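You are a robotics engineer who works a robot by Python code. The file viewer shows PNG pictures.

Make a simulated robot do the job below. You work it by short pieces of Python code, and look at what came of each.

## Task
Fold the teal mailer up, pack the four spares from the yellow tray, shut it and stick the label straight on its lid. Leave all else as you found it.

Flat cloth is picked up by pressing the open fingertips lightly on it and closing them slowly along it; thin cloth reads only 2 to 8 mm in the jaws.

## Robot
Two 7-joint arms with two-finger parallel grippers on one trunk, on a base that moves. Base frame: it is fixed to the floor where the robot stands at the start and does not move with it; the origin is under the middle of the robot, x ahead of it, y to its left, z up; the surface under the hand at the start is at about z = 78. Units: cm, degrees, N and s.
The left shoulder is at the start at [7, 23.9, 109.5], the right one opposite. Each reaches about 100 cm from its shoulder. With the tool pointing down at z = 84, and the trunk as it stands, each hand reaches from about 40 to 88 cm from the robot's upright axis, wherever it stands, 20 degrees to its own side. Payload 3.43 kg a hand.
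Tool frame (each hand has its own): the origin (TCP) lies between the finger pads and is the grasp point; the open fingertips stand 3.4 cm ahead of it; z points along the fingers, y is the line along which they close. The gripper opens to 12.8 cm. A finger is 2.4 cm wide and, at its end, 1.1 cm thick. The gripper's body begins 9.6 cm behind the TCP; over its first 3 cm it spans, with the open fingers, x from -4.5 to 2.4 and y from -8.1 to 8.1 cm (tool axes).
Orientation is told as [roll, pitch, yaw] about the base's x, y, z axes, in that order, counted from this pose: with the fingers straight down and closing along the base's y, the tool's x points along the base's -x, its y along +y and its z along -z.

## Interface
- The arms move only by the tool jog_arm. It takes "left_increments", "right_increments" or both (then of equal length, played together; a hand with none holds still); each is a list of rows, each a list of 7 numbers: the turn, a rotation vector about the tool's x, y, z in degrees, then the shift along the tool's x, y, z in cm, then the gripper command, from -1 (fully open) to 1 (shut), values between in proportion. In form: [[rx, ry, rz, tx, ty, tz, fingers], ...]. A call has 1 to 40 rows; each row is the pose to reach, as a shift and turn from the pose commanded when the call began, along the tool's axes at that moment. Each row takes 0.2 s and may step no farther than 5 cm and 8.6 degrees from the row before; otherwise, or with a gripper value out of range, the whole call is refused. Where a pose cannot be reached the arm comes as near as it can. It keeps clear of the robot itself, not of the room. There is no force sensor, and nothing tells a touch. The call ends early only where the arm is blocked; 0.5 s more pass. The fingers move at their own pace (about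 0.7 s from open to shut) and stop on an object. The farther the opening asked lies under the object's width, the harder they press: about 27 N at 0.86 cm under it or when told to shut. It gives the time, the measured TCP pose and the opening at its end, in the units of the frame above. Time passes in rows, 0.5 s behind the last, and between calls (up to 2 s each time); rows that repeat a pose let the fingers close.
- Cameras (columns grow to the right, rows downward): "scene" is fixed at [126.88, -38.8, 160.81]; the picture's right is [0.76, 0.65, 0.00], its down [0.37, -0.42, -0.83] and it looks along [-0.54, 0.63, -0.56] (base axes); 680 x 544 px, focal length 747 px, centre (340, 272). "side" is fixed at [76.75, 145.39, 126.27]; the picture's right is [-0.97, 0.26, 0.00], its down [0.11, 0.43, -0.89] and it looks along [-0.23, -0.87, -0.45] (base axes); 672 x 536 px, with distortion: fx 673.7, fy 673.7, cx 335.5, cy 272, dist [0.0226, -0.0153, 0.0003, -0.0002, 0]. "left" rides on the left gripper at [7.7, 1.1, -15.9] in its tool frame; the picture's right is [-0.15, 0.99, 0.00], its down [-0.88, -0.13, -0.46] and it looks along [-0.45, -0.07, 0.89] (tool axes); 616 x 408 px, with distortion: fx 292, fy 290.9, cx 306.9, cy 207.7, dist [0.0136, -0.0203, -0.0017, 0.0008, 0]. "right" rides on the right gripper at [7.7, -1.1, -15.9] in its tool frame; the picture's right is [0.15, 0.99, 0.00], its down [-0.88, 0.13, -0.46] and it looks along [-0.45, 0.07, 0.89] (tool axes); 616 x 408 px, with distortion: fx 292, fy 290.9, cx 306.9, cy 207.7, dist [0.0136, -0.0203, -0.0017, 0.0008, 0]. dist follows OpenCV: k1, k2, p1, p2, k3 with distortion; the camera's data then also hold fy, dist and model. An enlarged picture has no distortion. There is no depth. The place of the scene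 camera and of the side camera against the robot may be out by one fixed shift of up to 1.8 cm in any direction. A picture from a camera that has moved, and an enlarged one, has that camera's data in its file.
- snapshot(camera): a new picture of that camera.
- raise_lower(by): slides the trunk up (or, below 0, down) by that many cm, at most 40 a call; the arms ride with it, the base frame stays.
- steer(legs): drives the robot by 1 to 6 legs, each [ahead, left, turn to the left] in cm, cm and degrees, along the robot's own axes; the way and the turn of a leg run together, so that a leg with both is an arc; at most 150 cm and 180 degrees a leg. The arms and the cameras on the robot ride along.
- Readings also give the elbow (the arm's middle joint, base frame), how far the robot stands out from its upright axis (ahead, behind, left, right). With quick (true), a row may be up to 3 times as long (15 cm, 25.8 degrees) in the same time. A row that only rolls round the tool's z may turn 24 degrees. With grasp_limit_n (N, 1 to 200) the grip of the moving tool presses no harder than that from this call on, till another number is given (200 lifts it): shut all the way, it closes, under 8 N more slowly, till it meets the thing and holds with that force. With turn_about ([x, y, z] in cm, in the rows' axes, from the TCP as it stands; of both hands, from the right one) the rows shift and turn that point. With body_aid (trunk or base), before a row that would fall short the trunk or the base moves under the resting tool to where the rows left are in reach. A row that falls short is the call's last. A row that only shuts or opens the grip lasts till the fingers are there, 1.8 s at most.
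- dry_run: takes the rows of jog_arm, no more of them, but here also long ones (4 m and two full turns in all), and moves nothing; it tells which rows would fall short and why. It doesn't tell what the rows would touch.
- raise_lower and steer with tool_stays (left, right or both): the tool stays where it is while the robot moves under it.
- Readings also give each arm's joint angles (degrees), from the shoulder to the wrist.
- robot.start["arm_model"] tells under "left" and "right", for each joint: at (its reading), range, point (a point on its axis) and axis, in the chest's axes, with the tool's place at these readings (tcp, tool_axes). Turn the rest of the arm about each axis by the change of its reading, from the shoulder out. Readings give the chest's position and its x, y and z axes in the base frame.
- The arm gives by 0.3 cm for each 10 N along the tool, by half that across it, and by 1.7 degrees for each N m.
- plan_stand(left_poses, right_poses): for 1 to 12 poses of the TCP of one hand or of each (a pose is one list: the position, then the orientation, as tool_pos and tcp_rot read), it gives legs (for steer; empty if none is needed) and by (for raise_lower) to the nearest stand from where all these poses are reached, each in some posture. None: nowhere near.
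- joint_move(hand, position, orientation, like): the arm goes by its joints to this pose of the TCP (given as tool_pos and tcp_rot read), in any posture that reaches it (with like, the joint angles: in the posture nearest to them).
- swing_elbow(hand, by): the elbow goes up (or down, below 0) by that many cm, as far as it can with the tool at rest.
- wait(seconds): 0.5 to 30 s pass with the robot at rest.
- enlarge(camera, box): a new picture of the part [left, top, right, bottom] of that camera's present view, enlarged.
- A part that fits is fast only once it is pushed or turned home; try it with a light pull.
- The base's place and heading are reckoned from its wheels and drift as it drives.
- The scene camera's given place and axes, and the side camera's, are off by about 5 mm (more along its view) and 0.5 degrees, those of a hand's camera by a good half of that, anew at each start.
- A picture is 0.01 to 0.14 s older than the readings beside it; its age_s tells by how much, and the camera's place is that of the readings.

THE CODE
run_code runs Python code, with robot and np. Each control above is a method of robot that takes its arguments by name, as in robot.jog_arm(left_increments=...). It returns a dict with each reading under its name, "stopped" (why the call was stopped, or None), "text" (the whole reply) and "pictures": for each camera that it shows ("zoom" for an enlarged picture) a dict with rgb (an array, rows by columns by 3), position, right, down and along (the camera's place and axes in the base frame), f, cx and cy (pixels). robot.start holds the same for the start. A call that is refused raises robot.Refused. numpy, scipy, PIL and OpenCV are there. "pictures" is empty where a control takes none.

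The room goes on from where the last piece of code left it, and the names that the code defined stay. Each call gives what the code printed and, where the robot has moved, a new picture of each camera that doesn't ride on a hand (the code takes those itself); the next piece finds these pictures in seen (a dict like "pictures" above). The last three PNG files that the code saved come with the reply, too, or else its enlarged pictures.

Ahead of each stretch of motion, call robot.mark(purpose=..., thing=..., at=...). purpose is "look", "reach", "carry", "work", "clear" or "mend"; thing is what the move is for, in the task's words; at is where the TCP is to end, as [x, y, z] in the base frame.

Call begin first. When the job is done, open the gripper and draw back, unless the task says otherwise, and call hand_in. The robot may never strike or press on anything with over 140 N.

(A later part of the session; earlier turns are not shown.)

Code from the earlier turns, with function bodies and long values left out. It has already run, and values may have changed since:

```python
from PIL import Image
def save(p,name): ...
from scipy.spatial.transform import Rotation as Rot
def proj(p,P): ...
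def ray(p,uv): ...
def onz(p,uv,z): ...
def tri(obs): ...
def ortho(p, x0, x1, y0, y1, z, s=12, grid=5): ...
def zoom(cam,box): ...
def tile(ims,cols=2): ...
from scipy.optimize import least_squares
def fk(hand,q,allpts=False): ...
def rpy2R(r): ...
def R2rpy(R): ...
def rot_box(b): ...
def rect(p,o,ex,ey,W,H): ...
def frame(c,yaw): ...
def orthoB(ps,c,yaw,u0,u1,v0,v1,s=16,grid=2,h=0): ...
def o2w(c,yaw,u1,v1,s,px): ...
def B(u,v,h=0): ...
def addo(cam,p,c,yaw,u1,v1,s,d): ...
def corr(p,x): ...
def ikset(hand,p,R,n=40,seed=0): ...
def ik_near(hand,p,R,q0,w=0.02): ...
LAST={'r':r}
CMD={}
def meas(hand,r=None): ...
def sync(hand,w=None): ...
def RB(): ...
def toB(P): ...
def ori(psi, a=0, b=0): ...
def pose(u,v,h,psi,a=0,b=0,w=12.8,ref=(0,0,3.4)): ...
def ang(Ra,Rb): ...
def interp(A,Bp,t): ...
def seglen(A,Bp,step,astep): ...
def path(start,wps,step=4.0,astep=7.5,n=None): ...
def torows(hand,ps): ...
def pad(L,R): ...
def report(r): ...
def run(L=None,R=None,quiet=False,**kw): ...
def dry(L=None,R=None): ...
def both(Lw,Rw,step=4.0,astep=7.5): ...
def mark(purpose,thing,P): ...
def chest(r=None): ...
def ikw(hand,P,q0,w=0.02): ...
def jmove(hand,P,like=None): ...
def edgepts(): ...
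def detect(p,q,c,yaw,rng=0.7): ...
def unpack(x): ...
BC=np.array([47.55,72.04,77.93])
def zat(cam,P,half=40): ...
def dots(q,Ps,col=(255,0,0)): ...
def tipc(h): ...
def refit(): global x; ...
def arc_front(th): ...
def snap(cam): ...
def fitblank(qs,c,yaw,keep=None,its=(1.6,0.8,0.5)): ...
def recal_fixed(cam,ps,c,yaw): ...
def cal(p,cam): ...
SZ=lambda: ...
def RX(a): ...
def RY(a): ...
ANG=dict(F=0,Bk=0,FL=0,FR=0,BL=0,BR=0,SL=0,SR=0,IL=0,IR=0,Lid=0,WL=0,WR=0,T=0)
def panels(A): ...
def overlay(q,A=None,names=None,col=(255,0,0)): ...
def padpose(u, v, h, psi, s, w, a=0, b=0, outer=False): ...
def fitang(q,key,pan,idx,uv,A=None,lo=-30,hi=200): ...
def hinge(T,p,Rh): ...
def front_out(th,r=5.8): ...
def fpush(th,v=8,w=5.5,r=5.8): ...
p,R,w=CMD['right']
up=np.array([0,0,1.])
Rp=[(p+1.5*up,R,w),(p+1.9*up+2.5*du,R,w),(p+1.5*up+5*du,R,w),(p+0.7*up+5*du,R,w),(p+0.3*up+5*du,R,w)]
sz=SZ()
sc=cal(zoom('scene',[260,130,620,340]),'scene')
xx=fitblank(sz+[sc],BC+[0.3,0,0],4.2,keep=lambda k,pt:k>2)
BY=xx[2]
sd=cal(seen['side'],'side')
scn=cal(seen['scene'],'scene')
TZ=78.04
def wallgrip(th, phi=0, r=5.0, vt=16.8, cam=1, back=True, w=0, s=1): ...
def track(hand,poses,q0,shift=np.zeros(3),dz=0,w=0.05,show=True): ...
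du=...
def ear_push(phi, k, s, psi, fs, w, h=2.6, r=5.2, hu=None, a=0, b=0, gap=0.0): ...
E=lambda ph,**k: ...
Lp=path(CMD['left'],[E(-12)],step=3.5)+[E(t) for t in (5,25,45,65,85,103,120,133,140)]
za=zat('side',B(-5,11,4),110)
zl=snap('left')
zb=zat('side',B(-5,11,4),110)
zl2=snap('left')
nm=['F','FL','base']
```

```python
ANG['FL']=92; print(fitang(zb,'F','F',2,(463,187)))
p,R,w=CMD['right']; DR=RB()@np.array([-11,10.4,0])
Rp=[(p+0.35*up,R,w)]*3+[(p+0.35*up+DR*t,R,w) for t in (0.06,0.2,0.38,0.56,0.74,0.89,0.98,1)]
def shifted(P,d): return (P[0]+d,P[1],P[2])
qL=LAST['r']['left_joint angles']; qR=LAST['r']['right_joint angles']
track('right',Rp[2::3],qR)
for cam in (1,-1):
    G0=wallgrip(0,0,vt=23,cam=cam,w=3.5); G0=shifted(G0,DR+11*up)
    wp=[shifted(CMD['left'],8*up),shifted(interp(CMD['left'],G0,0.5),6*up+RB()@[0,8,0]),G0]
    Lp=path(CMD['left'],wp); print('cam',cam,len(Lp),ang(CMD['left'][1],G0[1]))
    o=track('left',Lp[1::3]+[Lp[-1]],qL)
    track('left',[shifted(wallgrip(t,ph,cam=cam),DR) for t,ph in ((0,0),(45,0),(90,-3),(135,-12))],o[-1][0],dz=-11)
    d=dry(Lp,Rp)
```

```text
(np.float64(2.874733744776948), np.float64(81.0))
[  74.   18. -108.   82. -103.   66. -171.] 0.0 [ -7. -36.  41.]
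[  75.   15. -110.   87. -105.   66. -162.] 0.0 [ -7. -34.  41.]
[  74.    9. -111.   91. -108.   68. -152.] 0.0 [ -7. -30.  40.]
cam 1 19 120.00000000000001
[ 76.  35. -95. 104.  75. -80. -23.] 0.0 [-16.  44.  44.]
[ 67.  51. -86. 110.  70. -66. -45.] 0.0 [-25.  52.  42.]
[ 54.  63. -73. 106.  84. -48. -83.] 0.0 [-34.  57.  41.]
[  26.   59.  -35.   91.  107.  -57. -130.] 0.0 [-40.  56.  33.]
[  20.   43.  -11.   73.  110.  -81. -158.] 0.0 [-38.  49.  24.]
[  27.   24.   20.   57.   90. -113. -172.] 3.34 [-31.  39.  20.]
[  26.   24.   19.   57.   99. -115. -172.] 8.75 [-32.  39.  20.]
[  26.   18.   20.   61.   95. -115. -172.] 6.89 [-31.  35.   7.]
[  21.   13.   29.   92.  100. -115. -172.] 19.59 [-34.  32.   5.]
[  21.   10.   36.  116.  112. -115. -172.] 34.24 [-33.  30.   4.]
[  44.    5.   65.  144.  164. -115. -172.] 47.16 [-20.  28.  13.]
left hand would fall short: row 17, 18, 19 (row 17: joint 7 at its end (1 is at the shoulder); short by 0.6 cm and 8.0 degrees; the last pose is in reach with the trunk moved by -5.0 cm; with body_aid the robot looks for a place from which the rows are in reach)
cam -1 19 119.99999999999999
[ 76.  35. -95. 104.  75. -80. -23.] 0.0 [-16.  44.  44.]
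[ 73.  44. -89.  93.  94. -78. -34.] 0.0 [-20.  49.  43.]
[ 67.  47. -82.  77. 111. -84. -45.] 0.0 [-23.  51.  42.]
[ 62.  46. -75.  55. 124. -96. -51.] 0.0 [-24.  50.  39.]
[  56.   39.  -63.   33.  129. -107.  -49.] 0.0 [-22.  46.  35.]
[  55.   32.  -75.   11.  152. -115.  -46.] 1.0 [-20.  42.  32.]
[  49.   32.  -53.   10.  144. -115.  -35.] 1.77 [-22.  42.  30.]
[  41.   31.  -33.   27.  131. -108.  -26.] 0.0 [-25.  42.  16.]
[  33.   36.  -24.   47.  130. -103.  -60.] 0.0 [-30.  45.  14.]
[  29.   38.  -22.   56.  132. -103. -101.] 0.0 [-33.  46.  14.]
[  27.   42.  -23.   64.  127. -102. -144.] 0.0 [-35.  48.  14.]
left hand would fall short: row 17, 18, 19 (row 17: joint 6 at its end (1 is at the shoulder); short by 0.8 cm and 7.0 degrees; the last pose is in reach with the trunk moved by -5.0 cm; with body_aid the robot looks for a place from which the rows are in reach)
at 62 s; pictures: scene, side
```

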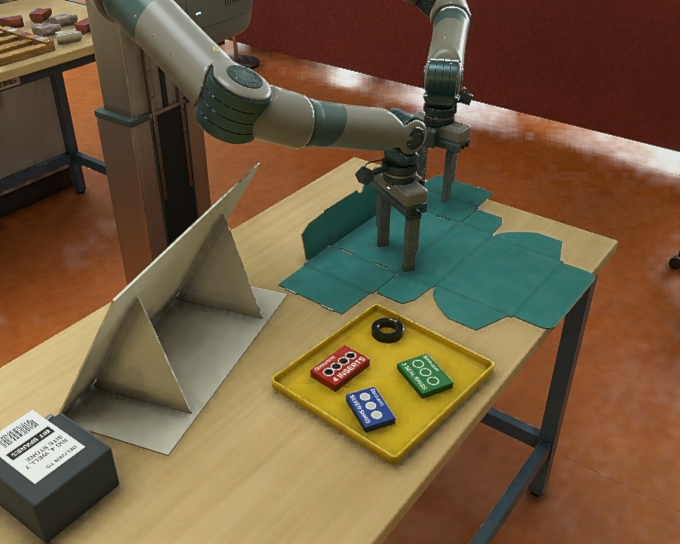

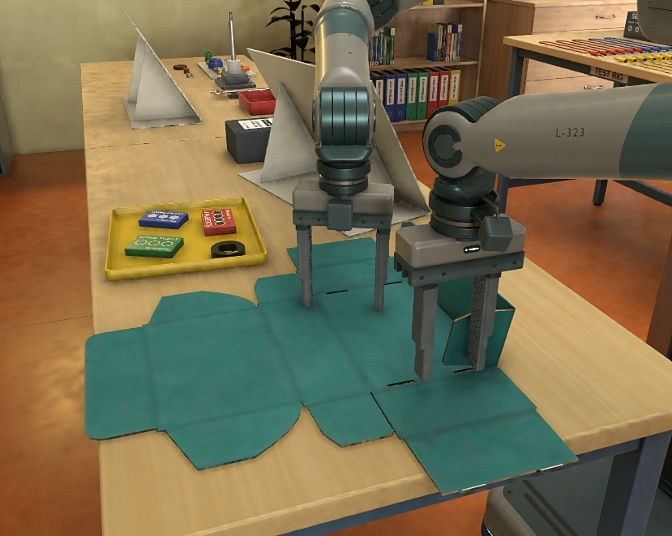

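```python
def moved(P,du,dv,dyaw):
    M=Rot.from_euler('z',dyaw,degrees=True).as_matrix()
    return (BC+RB()@[du,dv,0]+M@(P[0]-BC),M@P[1],P[2])
DU,DV,DY=-9,8.4,13
P0=shifted(CMD['right'],0.3*up)
Rp=[P0]*3+[moved(P0,DU*t,DV*t,DY*t**1.5) for t in (0.05,0.15,0.3,0.45,0.6,0.75,0.88,0.97,1)]
track('right',Rp[2::3],qR)
G0=shifted(moved(wallgrip(0,0,vt=23,cam=-1,w=3.5),DU,DV,DY),7*up)
wp=[shifted(CMD['left'],8*up),shifted(interp(CMD['left'],G0,0.5),7*up+RB()@[0,6,0]),G0]
Lp=path(CMD['left'],wp); print(len(Lp))
o=track('left',Lp[1::3]+[Lp[-1]],qL)
for dz in (0,-5):
    print(dz); track('left',[moved(wallgrip(t,ph,cam=-1,vt=vt),DU,DV,DY) for t,ph,vt in ((0,0,23),(0,0,16.8),(45,0,16.8),(90,-3,16.8),(135,-12,16.8))],o[-1][0],dz=dz)
d=dry(Lp,Rp)
```

```text
[  74.   18. -108.   82. -103.   66. -171.] 0.0 [ -7. -36.  41.]
[  75.   15. -110.   85. -103.   65. -168.] 0.0 [ -7. -34.  41.]
[  75.   11. -112.   86. -104.   66. -167.] 0.0 [ -6. -31.  41.]
[  75.    8. -112.   87. -105.   66. -168.] 0.0 [ -6. -28.  41.]
20
[ 76.  35. -95. 104.  75. -80. -23.] 0.0 [-16.  44.  44.]
[ 71.  44. -88.  96.  91. -76. -31.] 0.0 [-21.  49.  43.]
[ 64.  50. -79.  85. 108. -78. -39.] 0.0 [-25.  52.  41.]
[ 55.  52. -68.  70. 121. -85. -44.] 0.0 [-28.  53.  38.]
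[ 43.  48. -53.  57. 128. -92. -41.] 0.0 [-30.  51.  32.]
[ 34.  42. -35.  44. 130. -98. -35.] 0.0 [-31.  48.  27.]
[  28.   36.  -17.   34.  128. -102.  -26.] 0.0 [-33.  45.  23.]
[  27.   35.  -14.   34.  125. -103.  -25.] 0.0 [-33.  45.  23.]
0
[  36.   30.  -18.   10.  120. -107.  -41.] 2.29 [-27.  42.  24.]
[  36.   25.  -16.   10.  117. -105.  -41.] 0.59 [-26.  39.  24.]
[ 23.  29. -10.  40. 121. -98. -70.] 0.0 [-34.  41.  20.]
[  17.   31.   -9.   51.  122.  -97. -110.] 0.0 [-38.  42.  19.]
[  14.   34.   -9.   62.  116.  -95. -150.] 0.0 [-40.  44.  19.]
-5
[  32.   32.  -13.   22.  120. -107.  -32.] 0.01 [-30.  43.  19.]
[ 25.  30. -11.  40. 122. -97. -23.] 0.0 [-33.  42.  16.]
[ 18.  32.  -7.  56. 123. -93. -60.] 0.0 [-38.  43.  15.]
[  13.   34.   -6.   64.  124.  -94. -101.] 0.0 [-40.  44.  14.]
[  11.   37.   -7.   72.  119.  -93. -142.] 0.0 [-42.  45.  15.]
every row is in reach
at 62 s; pictures: scene, side
```

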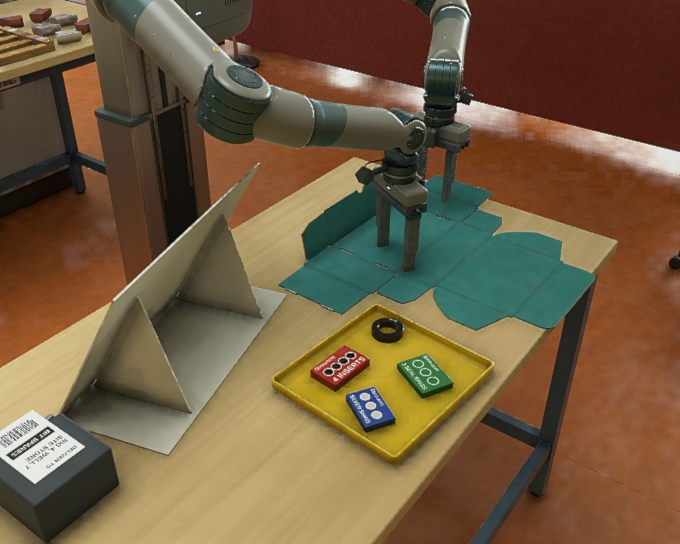

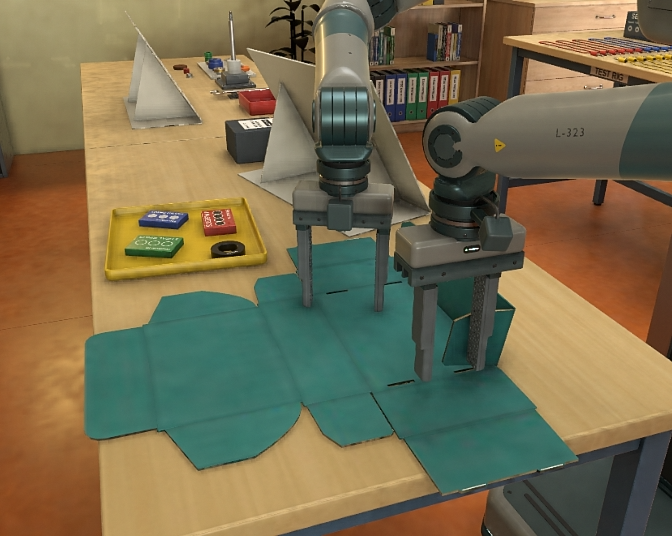

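```python
DU=-10
Rp=[P0]*3+[moved(P0,DU*t,DV*t,DY*t**1.5) for t in (0.05,0.15,0.3,0.45,0.6,0.75,0.88,0.97,1)]
G0=shifted(moved(wallgrip(0,0,vt=23,cam=-1,w=3.5),DU,DV,DY),6*up)
wp=[shifted(CMD['left'],8*up),shifted(interp(CMD['left'],G0,0.5),8*up+RB()@[0,6,0]),G0]
Lp=path(CMD['left'],wp)
mark('carry','teal mailer',Rp[-1])
r=run(Lp,Rp)
Bnew=(BC+RB()@[DU,DV,0],BY+DY)
sz=[snap('side')]; sc=cal(zoom('scene',[230,110,590,330]),'scene')
xx=fitblank(sz+[sc],*Bnew,keep=lambda k,pt:k>2,its=(2.5,1.2,0.6)); print(Bnew)
BC[:2]=xx[:2]; BY=xx[2]; ANG['F']=81
Image.fromarray(tile([overlay(sz[0]),overlay(sc),overlay(snap('left'))])).save('a.png')
```

```text
left tip [-2.27 33.64  6.  ] err [ 0.1  -0.12  0.16] rot err [ 0.14 -0.17 -0.17] w 3.47 q [29, 42, -41, 37, 149, -96, -32] elb [-34.  48.  25.]
right tip [-3.47  1.84 -0.08] err [-0.14 -0.05  0.44] rot err [-0.29  0.07  0.16] w 9.02 q [69, 10, -102, 90, -112, 75, -169] elb [ -8. -30.  37.]
t 67.2 stopped None chest [-6.18, 63.33, 131.43]
Traceback (most recent call last):
  File "code33", line 11, in <module>
    xx=fitblank(sz+[sc],*Bnew,keep=lambda k,pt:k>2,its=(2.5,1.2,0.6)); print(Bnew)
  File "code22", line 13, in fitblank
    s=least_squares(res,xx,loss='soft_l1',f_scale=0.08); xx=s.x
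  File "code22", line 12, in res
    o,Rb=frame(np.r_[y[:2],78.35],y[2]); return ((((X-o)@Rb)[:,:2]-PT)*N).sum(1)-O
                                                    ~^~
ValueError: operands could not be broadcast together with shapes (0,) (3,)
at 67 s; pictures: scene, side, 145_zoom.png
```

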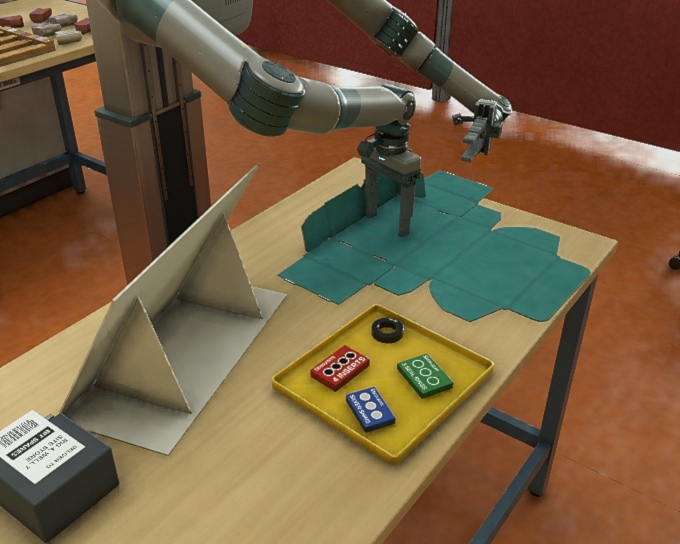

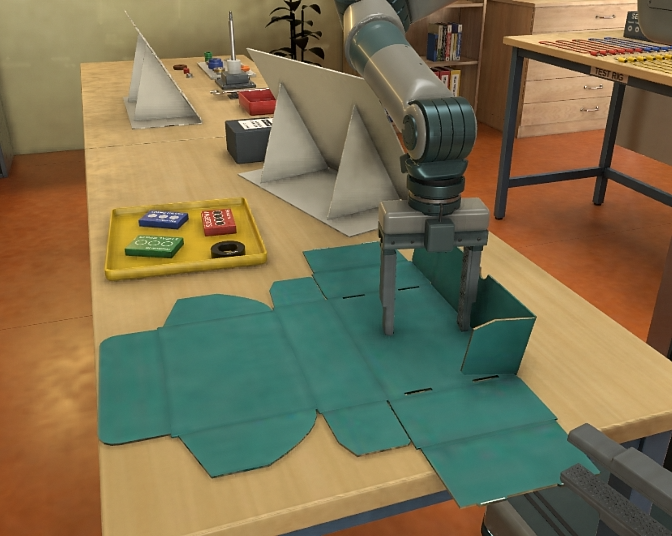

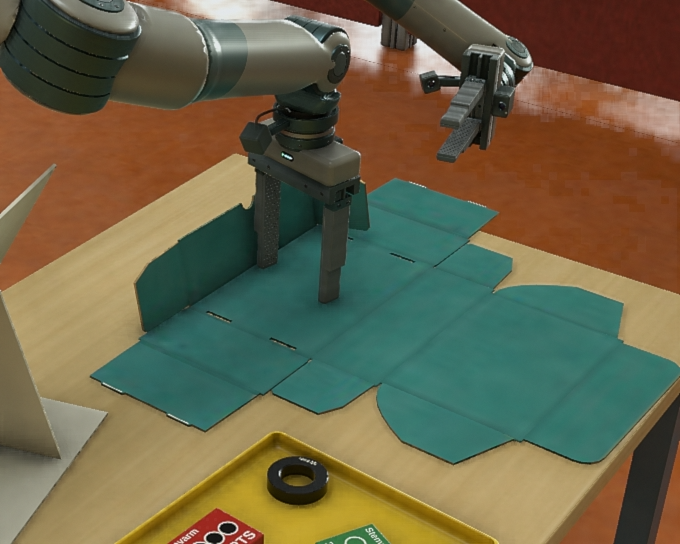

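```python
sd=cal(seen['side'],'side')
a=onz(sd,(418,391),78.35); b=onz(sd,(353,296),78.35); print(toB(a),toB(b))
d=a-b; yaw=np.degrees(np.arctan2(d[1],d[0]))-90; c=(a+b)/2-4.33*np.array([np.cos(np.radians(yaw)),np.sin(np.radians(yaw)),0])
xx=fitblank([sd,sc],c,yaw,keep=lambda k,pt:k>2)
TGT=Bnew; BC[:2]=xx[:2]; BY=xx[2]; ANG['F']=81
print(TGT); report(LAST['r'])
Image.fromarray(tile([overlay(zat('side',B(-3,5,3),130)),overlay(sc),overlay(snap('left'))])).save('a.png')
```

```text
[ 3.19 13.97  0.  ] [ 2.56 -9.94  0.  ]
fit [47.34 74.18  2.92] 156 0.051
(array([38.4 , 79.72, 78.35]), np.float64(17.47022983176015))
left tip [-1.61 31.43  6.  ] err [ 0.1  -0.12  0.16] rot err [ 0.15 -0.17 -0.17] w 3.47 q [29, 42, -41, 37, 149, -96, -32] elb [-34.  45.  25.]
right tip [-1.94 -0.4  -0.08] err [-0.14 -0.05  0.44] rot err [-0.29  0.06  0.16] w 9.02 q [69, 10, -102, 90, -112, 75, -169] elb [ -6. -32.  37.]
t 67.2 stopped None chest [-6.18, 63.33, 131.43]
at 67 s; pictures: a.png
```

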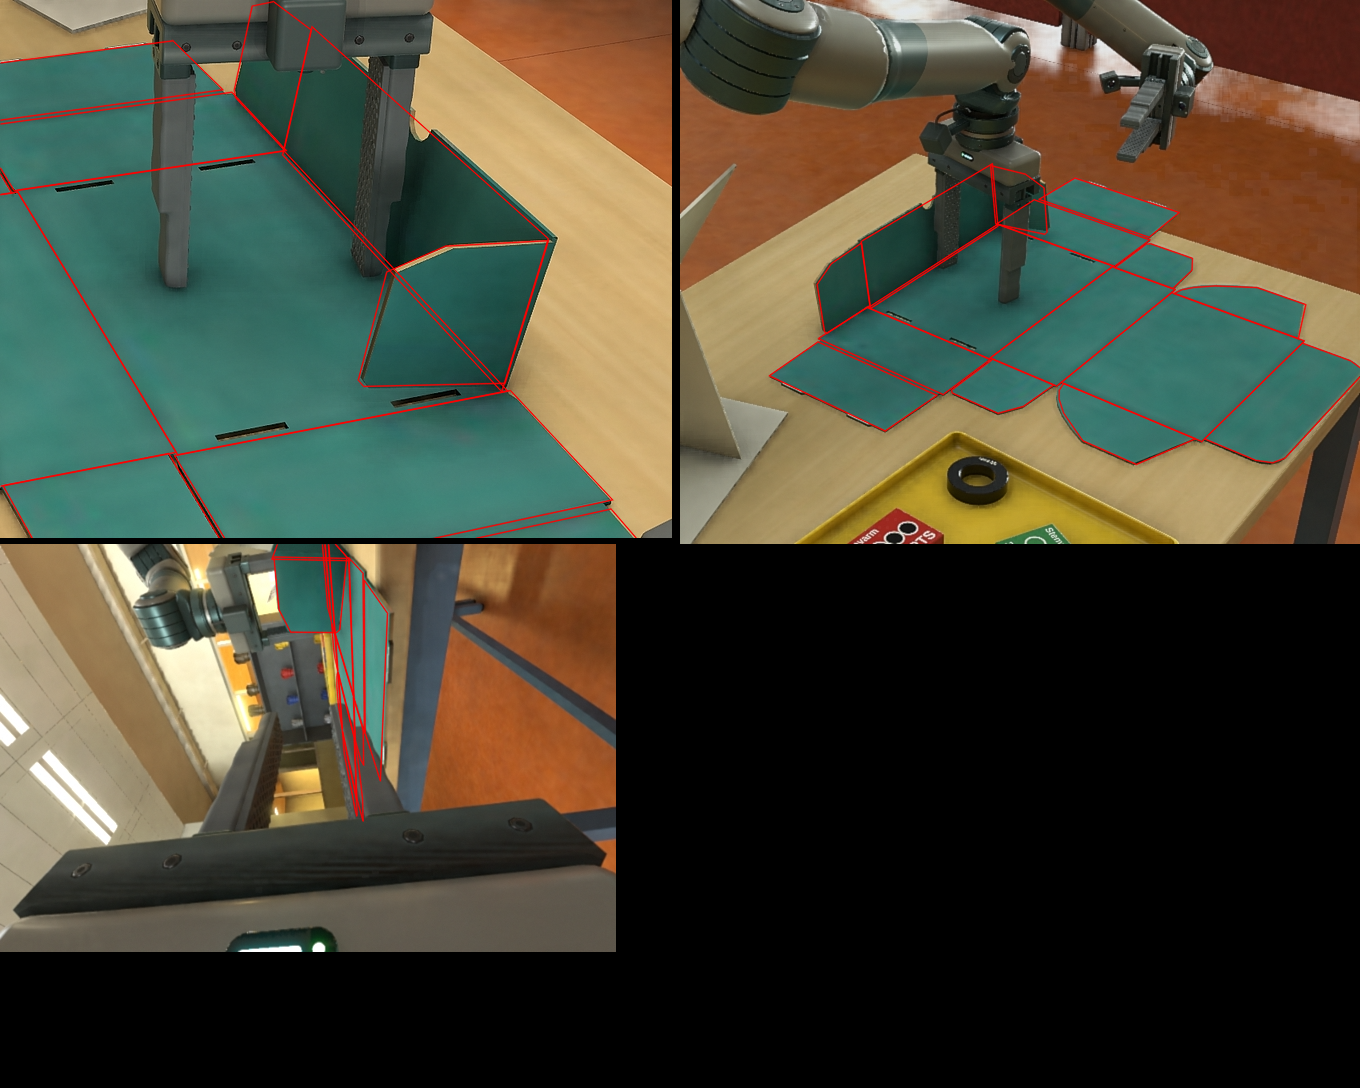

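```python
def inframe(c,yaw,f):
    global BC,BY
    old=(BC,BY); BC,BY=np.array(c),yaw
    try: return f()
    finally: BC,BY=old
def horiz(u,v,h,yaw,w):
    R=RB()@Rot.from_euler('z',yaw,degrees=True).as_matrix()@np.stack([[-1,0,0],np.cross([0,-1,0],[-1,0,0]),[0,-1,0]],1)
    return (B(u,v,h)-3.4*R[:,2],R,w)
Ga=horiz(-1.2,31.6,0.2,12,3.5); Gb=horiz(0,25.8,-0.2,12,3.5)
RS=inframe(*TGT,lambda:pose(-2,-26,10,15,w=0.3))
Rp=path(CMD['right'],[shifted(CMD['right'],1.2*up+RB()@[0.5,0,0]),shifted(CMD['right'],10*up+RB()@[1,-2,0]),RS])
Lp=path(CMD['left'],[Ga],step=2.5)+path(Ga,[Gb],step=2.0)
Gc=(Gb[0],Gb[1],0)
dB=(TGT[0]-BC)@RB(); dy=TGT[1]-BY
pull=[moved(Gc,dB[0]*t,dB[1]*t,dy*t) for t in (0.06,0.2,0.4,0.6,0.8,0.94,1)]
d=dry(Lp+pull,Rp)
track('right',Rp[::3],LAST['r']['right_joint angles'])
if 'every row' in d['text']:
    mark('reach','teal mailer left flap',Gb)
    r=run(Lp,Rp)
    Image.fromarray(tile([overlay(zat('side',B(0,26,0),100)),overlay(snap('left'))])).save('a.png')
```

```text
left hand would fall short: row 2, 3, 4, 5, 6 (row 2: the arm is stretched; short by 1.5 cm and 1.0 degrees; another posture of the arm reaches the last pose; with body_aid the robot looks for a place from which the rows are in reach)
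[  77.   10. -109.   91. -104.   69. -167.] 0.0 [ -4. -32.  43.]
[  84.   16. -108.  102. -100.   72. -158.] 0.0 [ -3. -37.  48.]
[  83.   27. -107.  111. -104.   73. -138.] 0.0 [ -5. -45.  47.]
[  80.   37. -105.  118. -107.   76. -121.] 0.0 [ -8. -52.  46.]
at 67 s; pictures: scene, side
```

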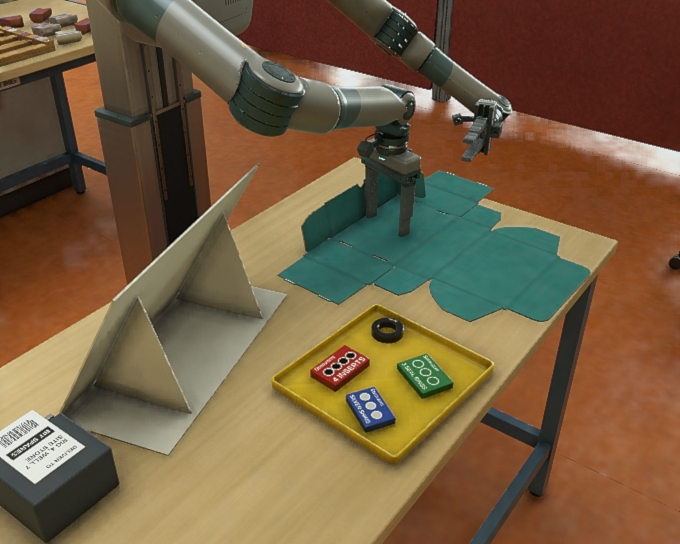

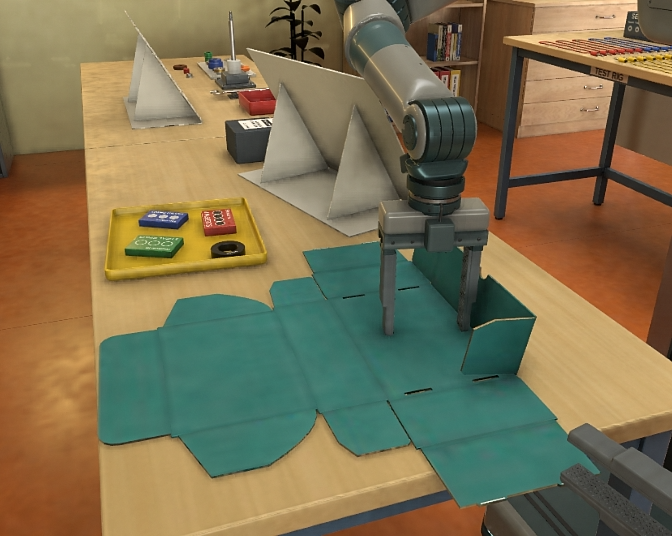

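```python
RS6=shifted(RS,7*up)
Rp=path(CMD['right'],[shifted(CMD['right'],1.2*up+RB()@[0.5,0,0]),shifted(CMD['right'],10*up+RB()@[1,-2,0]),RS6])
mark('clear','teal mailer floor',RS6)
r=run(R=Rp)
def trunk(by,stays=None):
    c0=np.array(LAST['r']['chest position']); m0={h:meas(h) for h in CMD}
    r=robot.raise_lower(by=by,**({'tool_stays':stays} if stays else {})); LAST['r']=r
    for h in CMD:
        if stays not in (h,'both'): CMD[h]=shifted(CMD[h],by*up)
    report(r); return r
mark('reach','teal mailer left flap',Gb)
r=trunk(-6)
Lp=path(CMD['left'],[Ga,Gb],step=2.0)
d=dry(Lp+pull)
```

```text
left tip [-1.6  31.4   5.99] err [ 0.11 -0.15  0.15] rot err [ 0.15 -0.17 -0.17] w 3.47 q [29, 42, -41, 36, 149, -96, -32] elb [-34.  45.  25.]
right tip [ -4.39 -19.62  16.97] err [-0.36  0.05 -0.03] rot err [ 0.2  -0.35 -0.17] w 0.37 q [80, 40, -92, 123, -102, 87, -121] elb [ -9. -53.  47.]
t 69.7 stopped None chest [-6.1, 63.36, 131.54]
left tip [-1.59 31.71  0.1 ] err [0.12 0.16 0.26] rot err [ 0.15 -0.17 -0.17] w 3.47 q [29, 42, -40, 37, 149, -96, -32] elb [-33.  45.  19.]
right tip [ -4.3  -19.72  11.08] err [-0.25 -0.03  0.08] rot err [-0.04 -0.14 -0.07] w 0.37 q [80, 40, -93, 123, -102, 86, -121] elb [ -9. -54.  41.]
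t 71.0 stopped None chest [-6.12, 63.31, 125.35]
every row is in reach
at 71 s; pictures: scene, side
```

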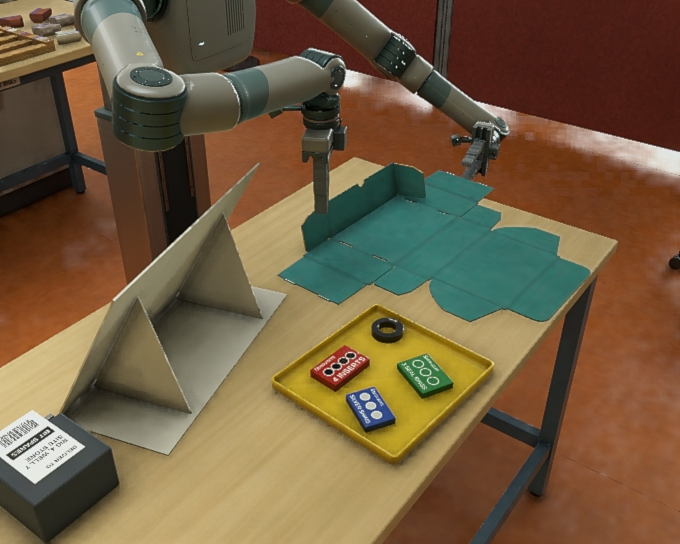

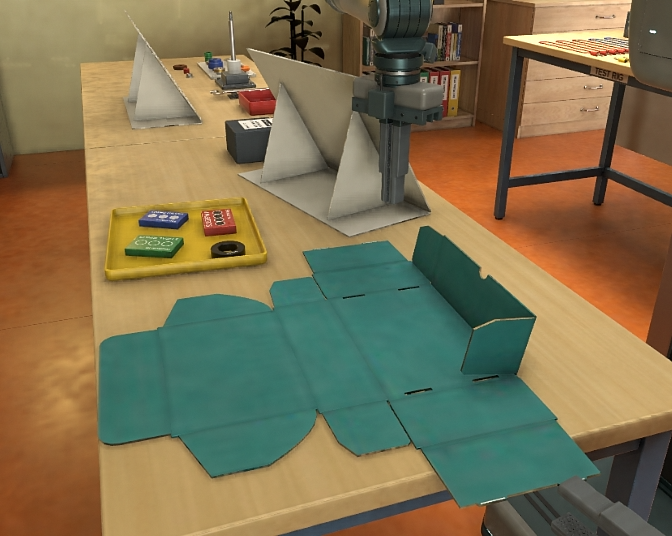

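```python
dz_=-0.12*up
Lp=path(CMD['left'],[shifted(Gb,dz_)],step=2.0)+[shifted(Gc,dz_)]
r=run(Lp)
mark('carry','teal mailer',pull[-1])
Pe=shifted(pull[-1],dz_)
r=run([shifted(P,dz_) for P in pull]+[(Pe[0],Pe[1],3.0)])
sd=snap('side'); sc=cal(zoom('scene',[200,110,580,330]),'scene')
xx=fitblank([sd,sc],*TGT,keep=lambda k,pt:k>2); print(TGT)
BC[:2]=xx[:2]; BY=xx[2]
Image.fromarray(tile([overlay(sd),overlay(sc),overlay(snap('right'))])).save('a.png')
```

```text
left tip [ 0.18 25.65 -0.18] err [ 0.18 -0.15  0.12] rot err [-0.29 -0.06 -0.02] w 0.21 q [28, 38, -36, 43, 144, -92, -28] elb [-33.  42.  17.]
right tip [ -4.24 -19.78  10.94] err [-0.2  -0.09 -0.06] rot err [ 0.01 -0.22 -0.07] w 0.37 q [80, 40, -93, 123, -102, 86, -121] elb [ -9. -54.  41.]
t 73.3 stopped None chest [-6.07, 63.31, 125.52]
left tip [-15.1   31.    -0.07] err [0.03 0.04 0.26] rot err [-0.    0.22  0.13] w 3.0 q [-12, 45, -5, 75, 144, -78, -27] elb [-56.  46.  17.]
right tip [ -4.32 -19.56  10.97] err [-0.27  0.13 -0.03] rot err [-0.04 -0.14 -0.07] w 0.37 q [80, 40, -93, 122, -102, 86, -121] elb [ -9. -54.  41.]
t 75.2 stopped None chest [-6.23, 63.33, 125.53]
fit [38.72 79.55 16.85] 133 0.05
(array([38.4 , 79.72, 78.35]), np.float64(17.47022983176015))
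at 75 s; pictures: scene, side, a.png
```

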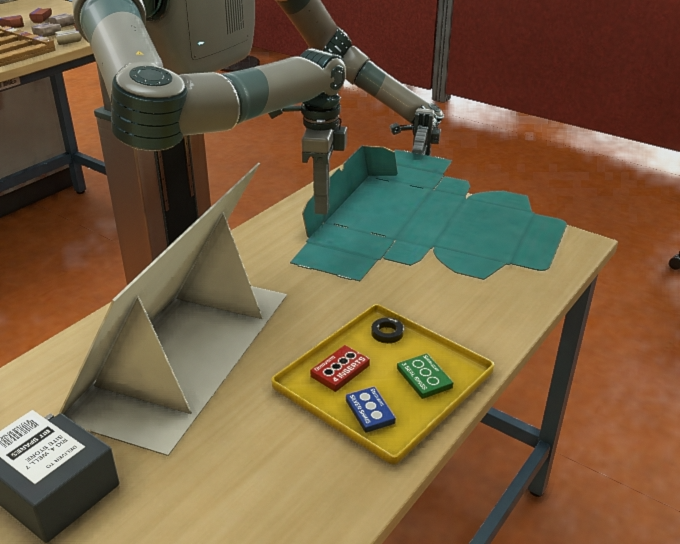

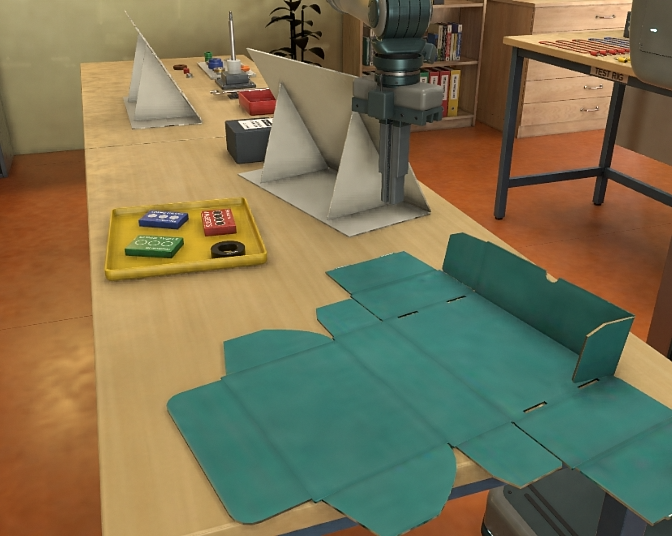

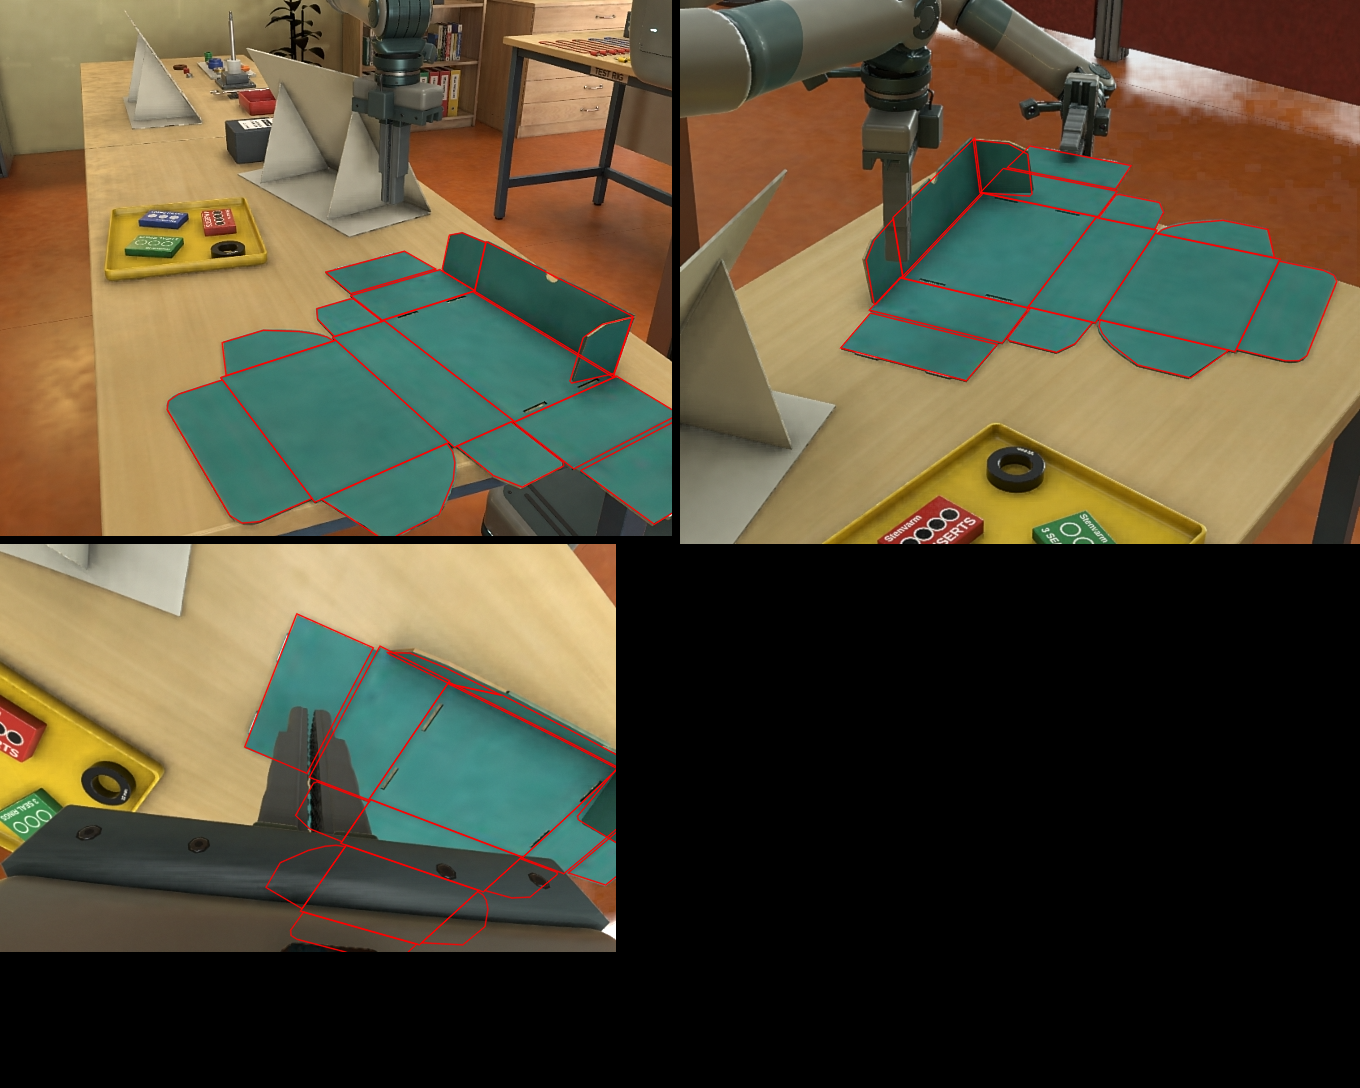

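```python
e0,e1=toB([17.8,95.6,78]),toB([84.8,101.6,78]); print('edge v at u=12,14.4:',np.interp([12,14.4],[e0[0],e1[0]],[e0[1],e1[1]]))
WG=lambda t,ph=0,w=0,vt=16.7: shifted(wallgrip(t,ph,cam=-1,vt=vt,w=w),-0.15*up)
Lp=path(CMD['left'],[shifted(WG(0,0,3.0,24.5),RB()@[-2,0,0]),WG(0,0,3.0,21),WG(0,0,3.0)],step=3.0)+[WG(0)]
phi=lambda t: -12*max(0,(t-80)/58)
roll=[WG(t,phi(t)) for t in np.r_[3,np.arange(10,137,8),138]]
d=dry(Lp+roll)
if 'every row' in d['text']:
    mark('reach','teal mailer back wall',WG(0))
    r=run(Lp)
    mark('work','teal mailer back wall',roll[-1])
    r=run(roll[:8])
    ANG['Bk']=58
    Image.fromarray(tile([overlay(snap('side')),overlay(cal(zoom('scene',[200,60,580,330]),'scene'))])).save('a.png')
```

```text
edge v at u=12,14.4: [15.74 15.24]
every row is in reach
left tip [13.56 16.8  -0.16] err [0.4  0.1  0.12] rot err [-0.3   0.2   0.05] w 0.19 q [24, 34, -21, 44, 132, -93, -24] elb [-17.  40.  16.]
right tip [ -2.22 -25.63  10.98] err [-0.26  0.15 -0.02] rot err [-0.04 -0.22 -0.07] w 0.37 q [80, 40, -93, 123, -102, 86, -121] elb [-15. -57.  41.]
t 77.5 stopped None chest [-6.07, 63.25, 125.62]
left tip [10.8  16.55  4.14] err [ 0.01 -0.15  0.2 ] rot err [-0.11  0.7   0.18] w 0.23 q [14, 35, -9, 64, 127, -89, -69] elb [-22.  42.  13.]
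right tip [ -2.21 -25.62  10.97] err [-0.25  0.15 -0.03] rot err [-0.07 -0.12 -0.07] w 0.37 q [80, 40, -93, 123, -102, 86, -121] elb [-14. -57.  41.]
t 79.7 stopped None chest [-6.19, 63.28, 125.47]
at 80 s; pictures: scene, side, a.png
```

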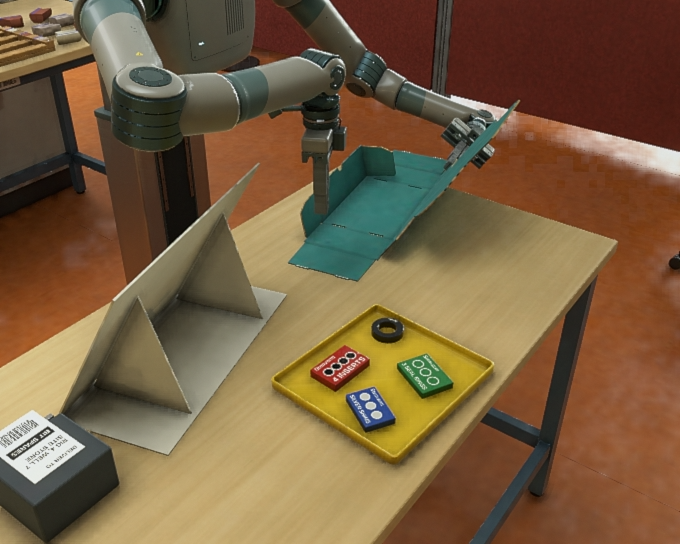

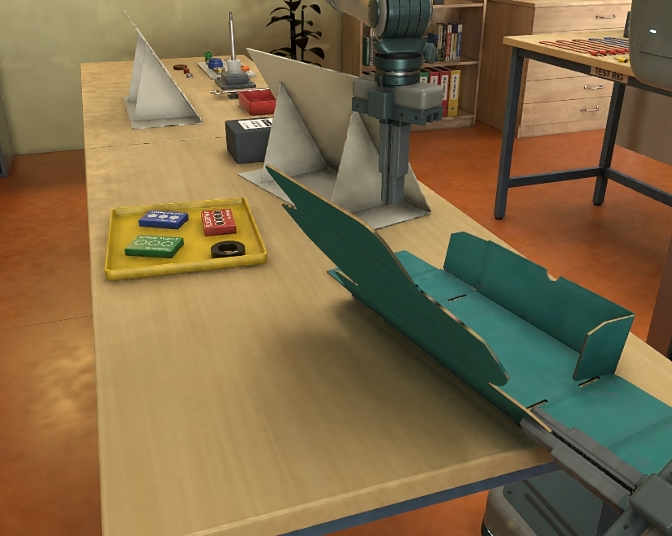

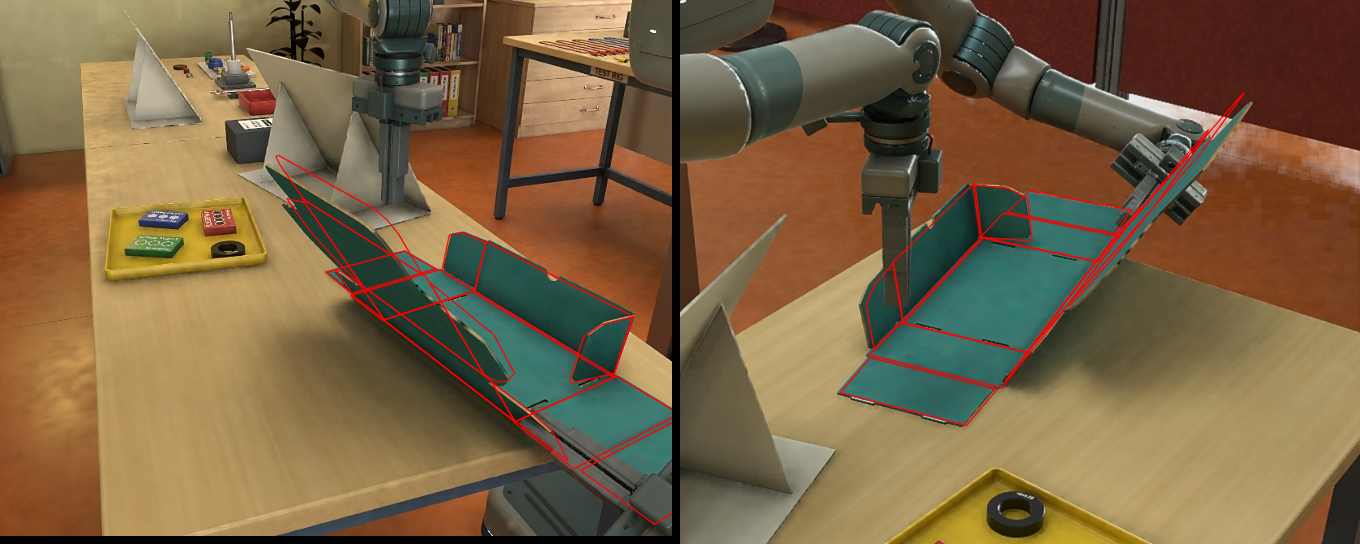

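```python
r=run(roll[8:])
ANG['Bk']=136; ANG['BL']=-12
i1=[overlay(snap('side')),overlay(cal(zoom('scene',[200,60,580,330]),'scene'))]
back=[WG(t,phi(t)) for t in (132,124,116,108,100,93,88)]
r=run(back+[WG(88,phi(88),2.0)])
ANG['Bk']=88; ANG['BL']=0
i2=[overlay(snap('side')),overlay(cal(zoom('scene',[200,20,580,330]),'scene'))]
Image.fromarray(tile(i1+i2)).save('a.png')
```

```text
left tip [ 5.16 16.6   3.92] err [ 0.17 -0.01  0.19] rot err [-0.73  0.61 -0.38] w 0.23 q [10, 33, 0, 75, 114, -97, -141] elb [-25.  42.  13.]
right tip [ -2.2  -25.61  10.97] err [-0.23  0.16 -0.03] rot err [-0.07 -0.12 -0.07] w 0.37 q [80, 40, -93, 123, -102, 86, -121] elb [-14. -57.  41.]
t 82.2 stopped None chest [-6.21, 63.28, 125.5]
left tip [ 8.56 16.65  4.87] err [ 0.12 -0.05  0.18] rot err [-0.21 -0.11  0.21] w 2.0 q [11, 34, -4, 69, 124, -91, -97] elb [-24.  42.  13.]
right tip [ -2.2  -25.61  10.99] err [-0.24  0.16 -0.01] rot err [-0.04 -0.22 -0.07] w 0.37 q [80, 40, -93, 123, -102, 86, -121] elb [-14. -57.  41.]
t 84.3 stopped None chest [-6.19, 63.28, 125.47]
at 84 s; pictures: scene, side, a.png
```

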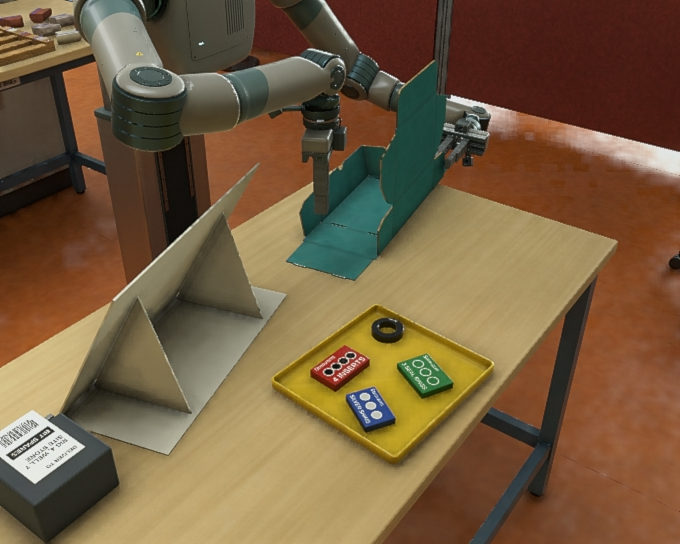

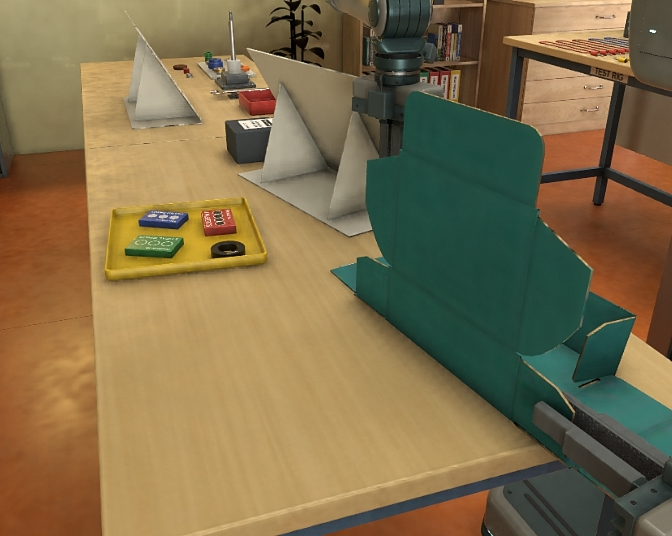

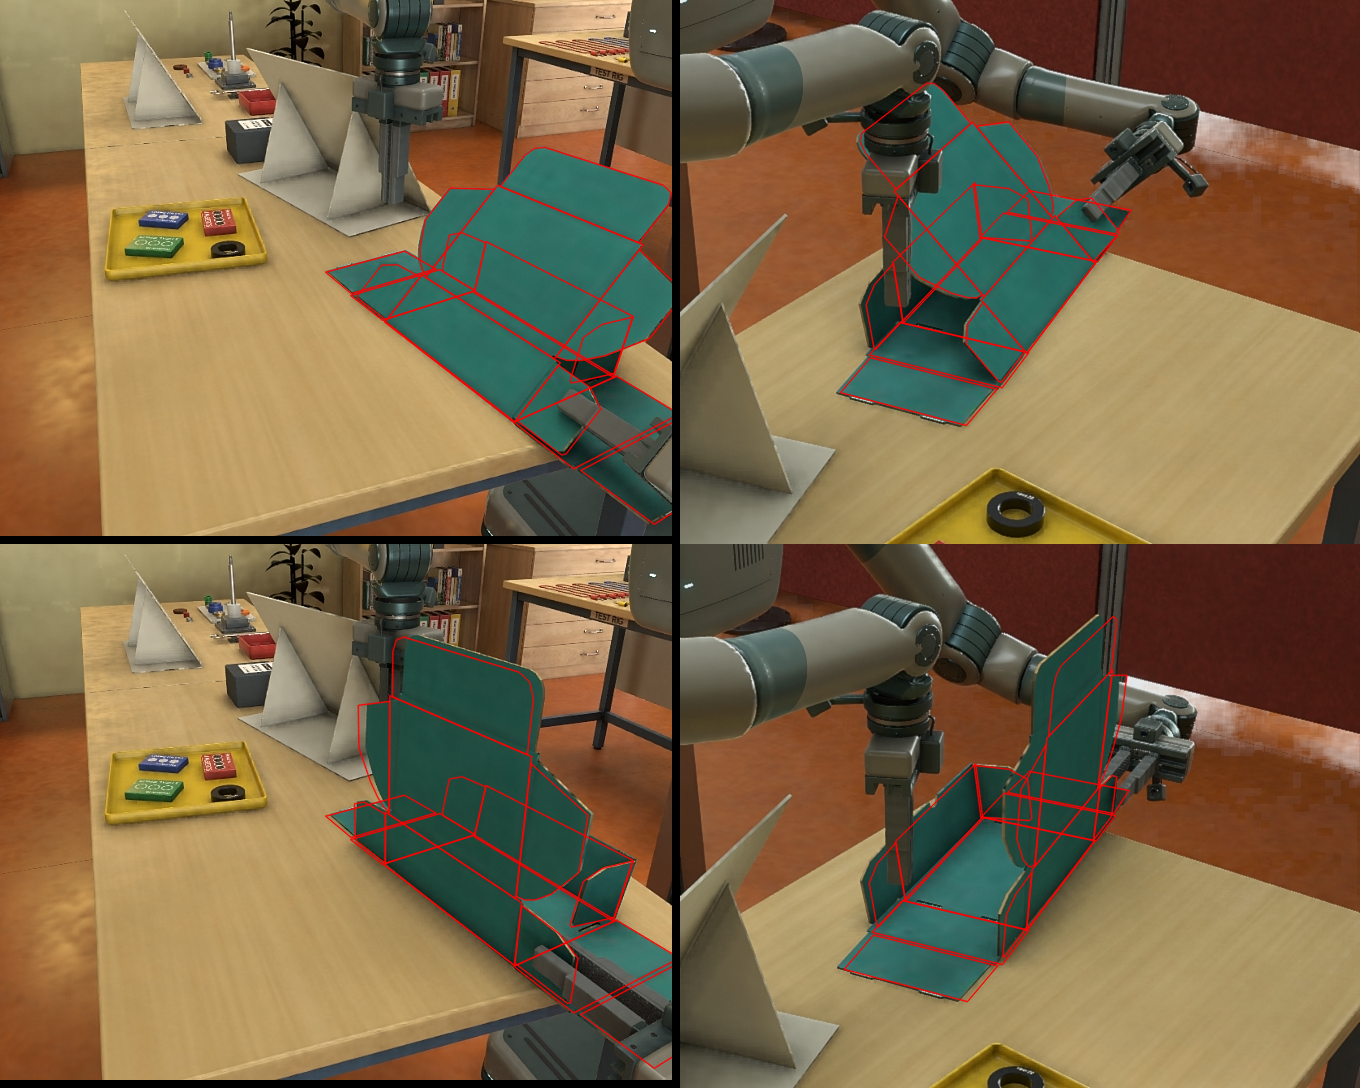

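```python
def handparts(hand,w):
    s=1 if hand=='left' else -1; P={}
    for n,k in (('+',1),('-',-1)):
        def bx(x,y0,y1,z0,z1): return (np.array([0,k*(w/2+(y0+y1)/2),(z0+z1)/2]),np.array([x,(y1-y0)/2,(z1-z0)/2]),0)
        P['tip'+n]=bx(1.2,0,1.1,-0.5,3.4); P['fin'+n]=bx(1.2,0,1.6,-7.5,-0.5); P['blk'+n]=bx(1.3,0,1.75,-11,-7.3)
    P['body']=(np.array([0,0,-12.4]),np.array([2.4,7.4,2.8]),0)
    P['bump']=(np.array([-3.4,0,-12.4]),np.array([1.1,1.9,2.4]),0)
    P['flange']=(np.array([0,0,-17.5]),np.array([.8,.8,0.5]),3.0)
    P['wrist']=(np.array([0,0,-23.6]),np.array([.5,.5,.5]),4.6)
    P['cam']=(np.array([8.2,s*1.2,-17.0]),np.array([1.9,1.7,1.9]),0)
    return P
def sdist(part,X):
    c,e,rad=part; q=np.abs(X-c)-e
    return np.linalg.norm(np.maximum(q,0),axis=1)+np.minimum(q.max(1),0)-rad
from matplotlib.path import Path as MPath
def samplepoly(P,ds=0.4):
    o=P[0]; ex=(P[1]-P[0])/np.linalg.norm(P[1]-P[0]); n=np.cross(ex,P[-1]-P[0]); n/=np.linalg.norm(n); ey=np.cross(n,ex)
    Q=np.c_[(P-o)@ex,(P-o)@ey]; g=np.stack(np.meshgrid(np.arange(Q[:,0].min(),Q[:,0].max(),ds),np.arange(Q[:,1].min(),Q[:,1].max(),ds)),-1).reshape(-1,2)
    g=g[MPath(Q).contains_points(g)]
    e=np.concatenate([np.linspace(P[i],P[(i+1)%len(P)],max(2,int(np.linalg.norm(P[i]-P[(i+1)%len(P)])/0.25))) for i in range(len(P))])
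    return np.r_[o+g[:,:1]*ex+g[:,1:]*ey,e]
def clear(hand,P,A=None,skip=(),top=3,lim=2.0):
    out=[]
    for k,poly in panels(A or ANG).items():
        if k in skip: continue
        X=(samplepoly(poly)@RB().T+BC-P[0])@P[1]
        ds=[(float(sdist(part,X).min()),n) for n,part in handparts(hand,P[2]).items()]; d,n=min(ds)
        if d<lim: out.append((round(d,2),n,k))
    return sorted(out)[:top]
def handpts(hand,P):
    pts=[]
    for n,(c,e,rad) in handparts(hand,P[2]).items():
        g=np.stack(np.meshgrid(*[np.linspace(-a,a,max(2,int(a*1.5)+1)) for a in e]),-1).reshape(-1,3)+c
        pts.append(np.c_[g@P[1].T+P[0],np.full(len(g),rad)])
    return np.concatenate(pts)
def hh(PL,PR):
    Q=handpts('right',PR); X=(Q[:,:3]-PL[0])@PL[1]
    return round(float(min((sdist(p,X)-Q[:,3]).min() for p in handparts('left',PL[2]).values())),1)
def fitpose(obs,keys,free_pose=True,A=None):
    # obs: (picture, panel, vertex, pixel)
    A=dict(A or ANG)
    def res(y):
        A.update(dict(zip(keys,y[3:]))); Pn=panels(A); o,Rb=frame(BC+[y[0],y[1],0],BY+y[2]); r=[]
        for q,pan,i,uv in obs:
            X=(Pn[pan][i] if pan else np.array(i,float))@Rb.T+o; r+=list((proj(q,X)-uv)/q['f']*np.linalg.norm(X-q['position']))
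        return np.r_[r,y[:3]*(0.05 if free_pose else 10)]
    s=least_squares(res,np.r_[0,0,0,[A[k] for k in keys]]); print(s.x,s.fun[:-3]); return s.x
sc=cal(zoom('scene',[270,40,500,290]),'scene'); sd=cal(zoom('side',[320,80,672,500]),'side'); pr_=snap('right')
xx=fitblank([snap('side'),cal(zoom('scene',[270,200,420,300]),'scene'),pr_],BC,BY,keep=lambda k,pt:k in (3,4,5)); BC[:2]=xx[:2]; BY=xx[2]
ANG['Bk']=90
Image.fromarray(tile([overlay(sc),overlay(sd),overlay(pr_),overlay(snap('left'))])).save('a.png')
```

```text
Traceback (most recent call last):
  File "code40", line 16, in <module>
    from matplotlib.path import Path as MPath
ModuleNotFoundError: No module named 'matplotlib'
at 84 s; pictures: none, as the robot has not moved
```

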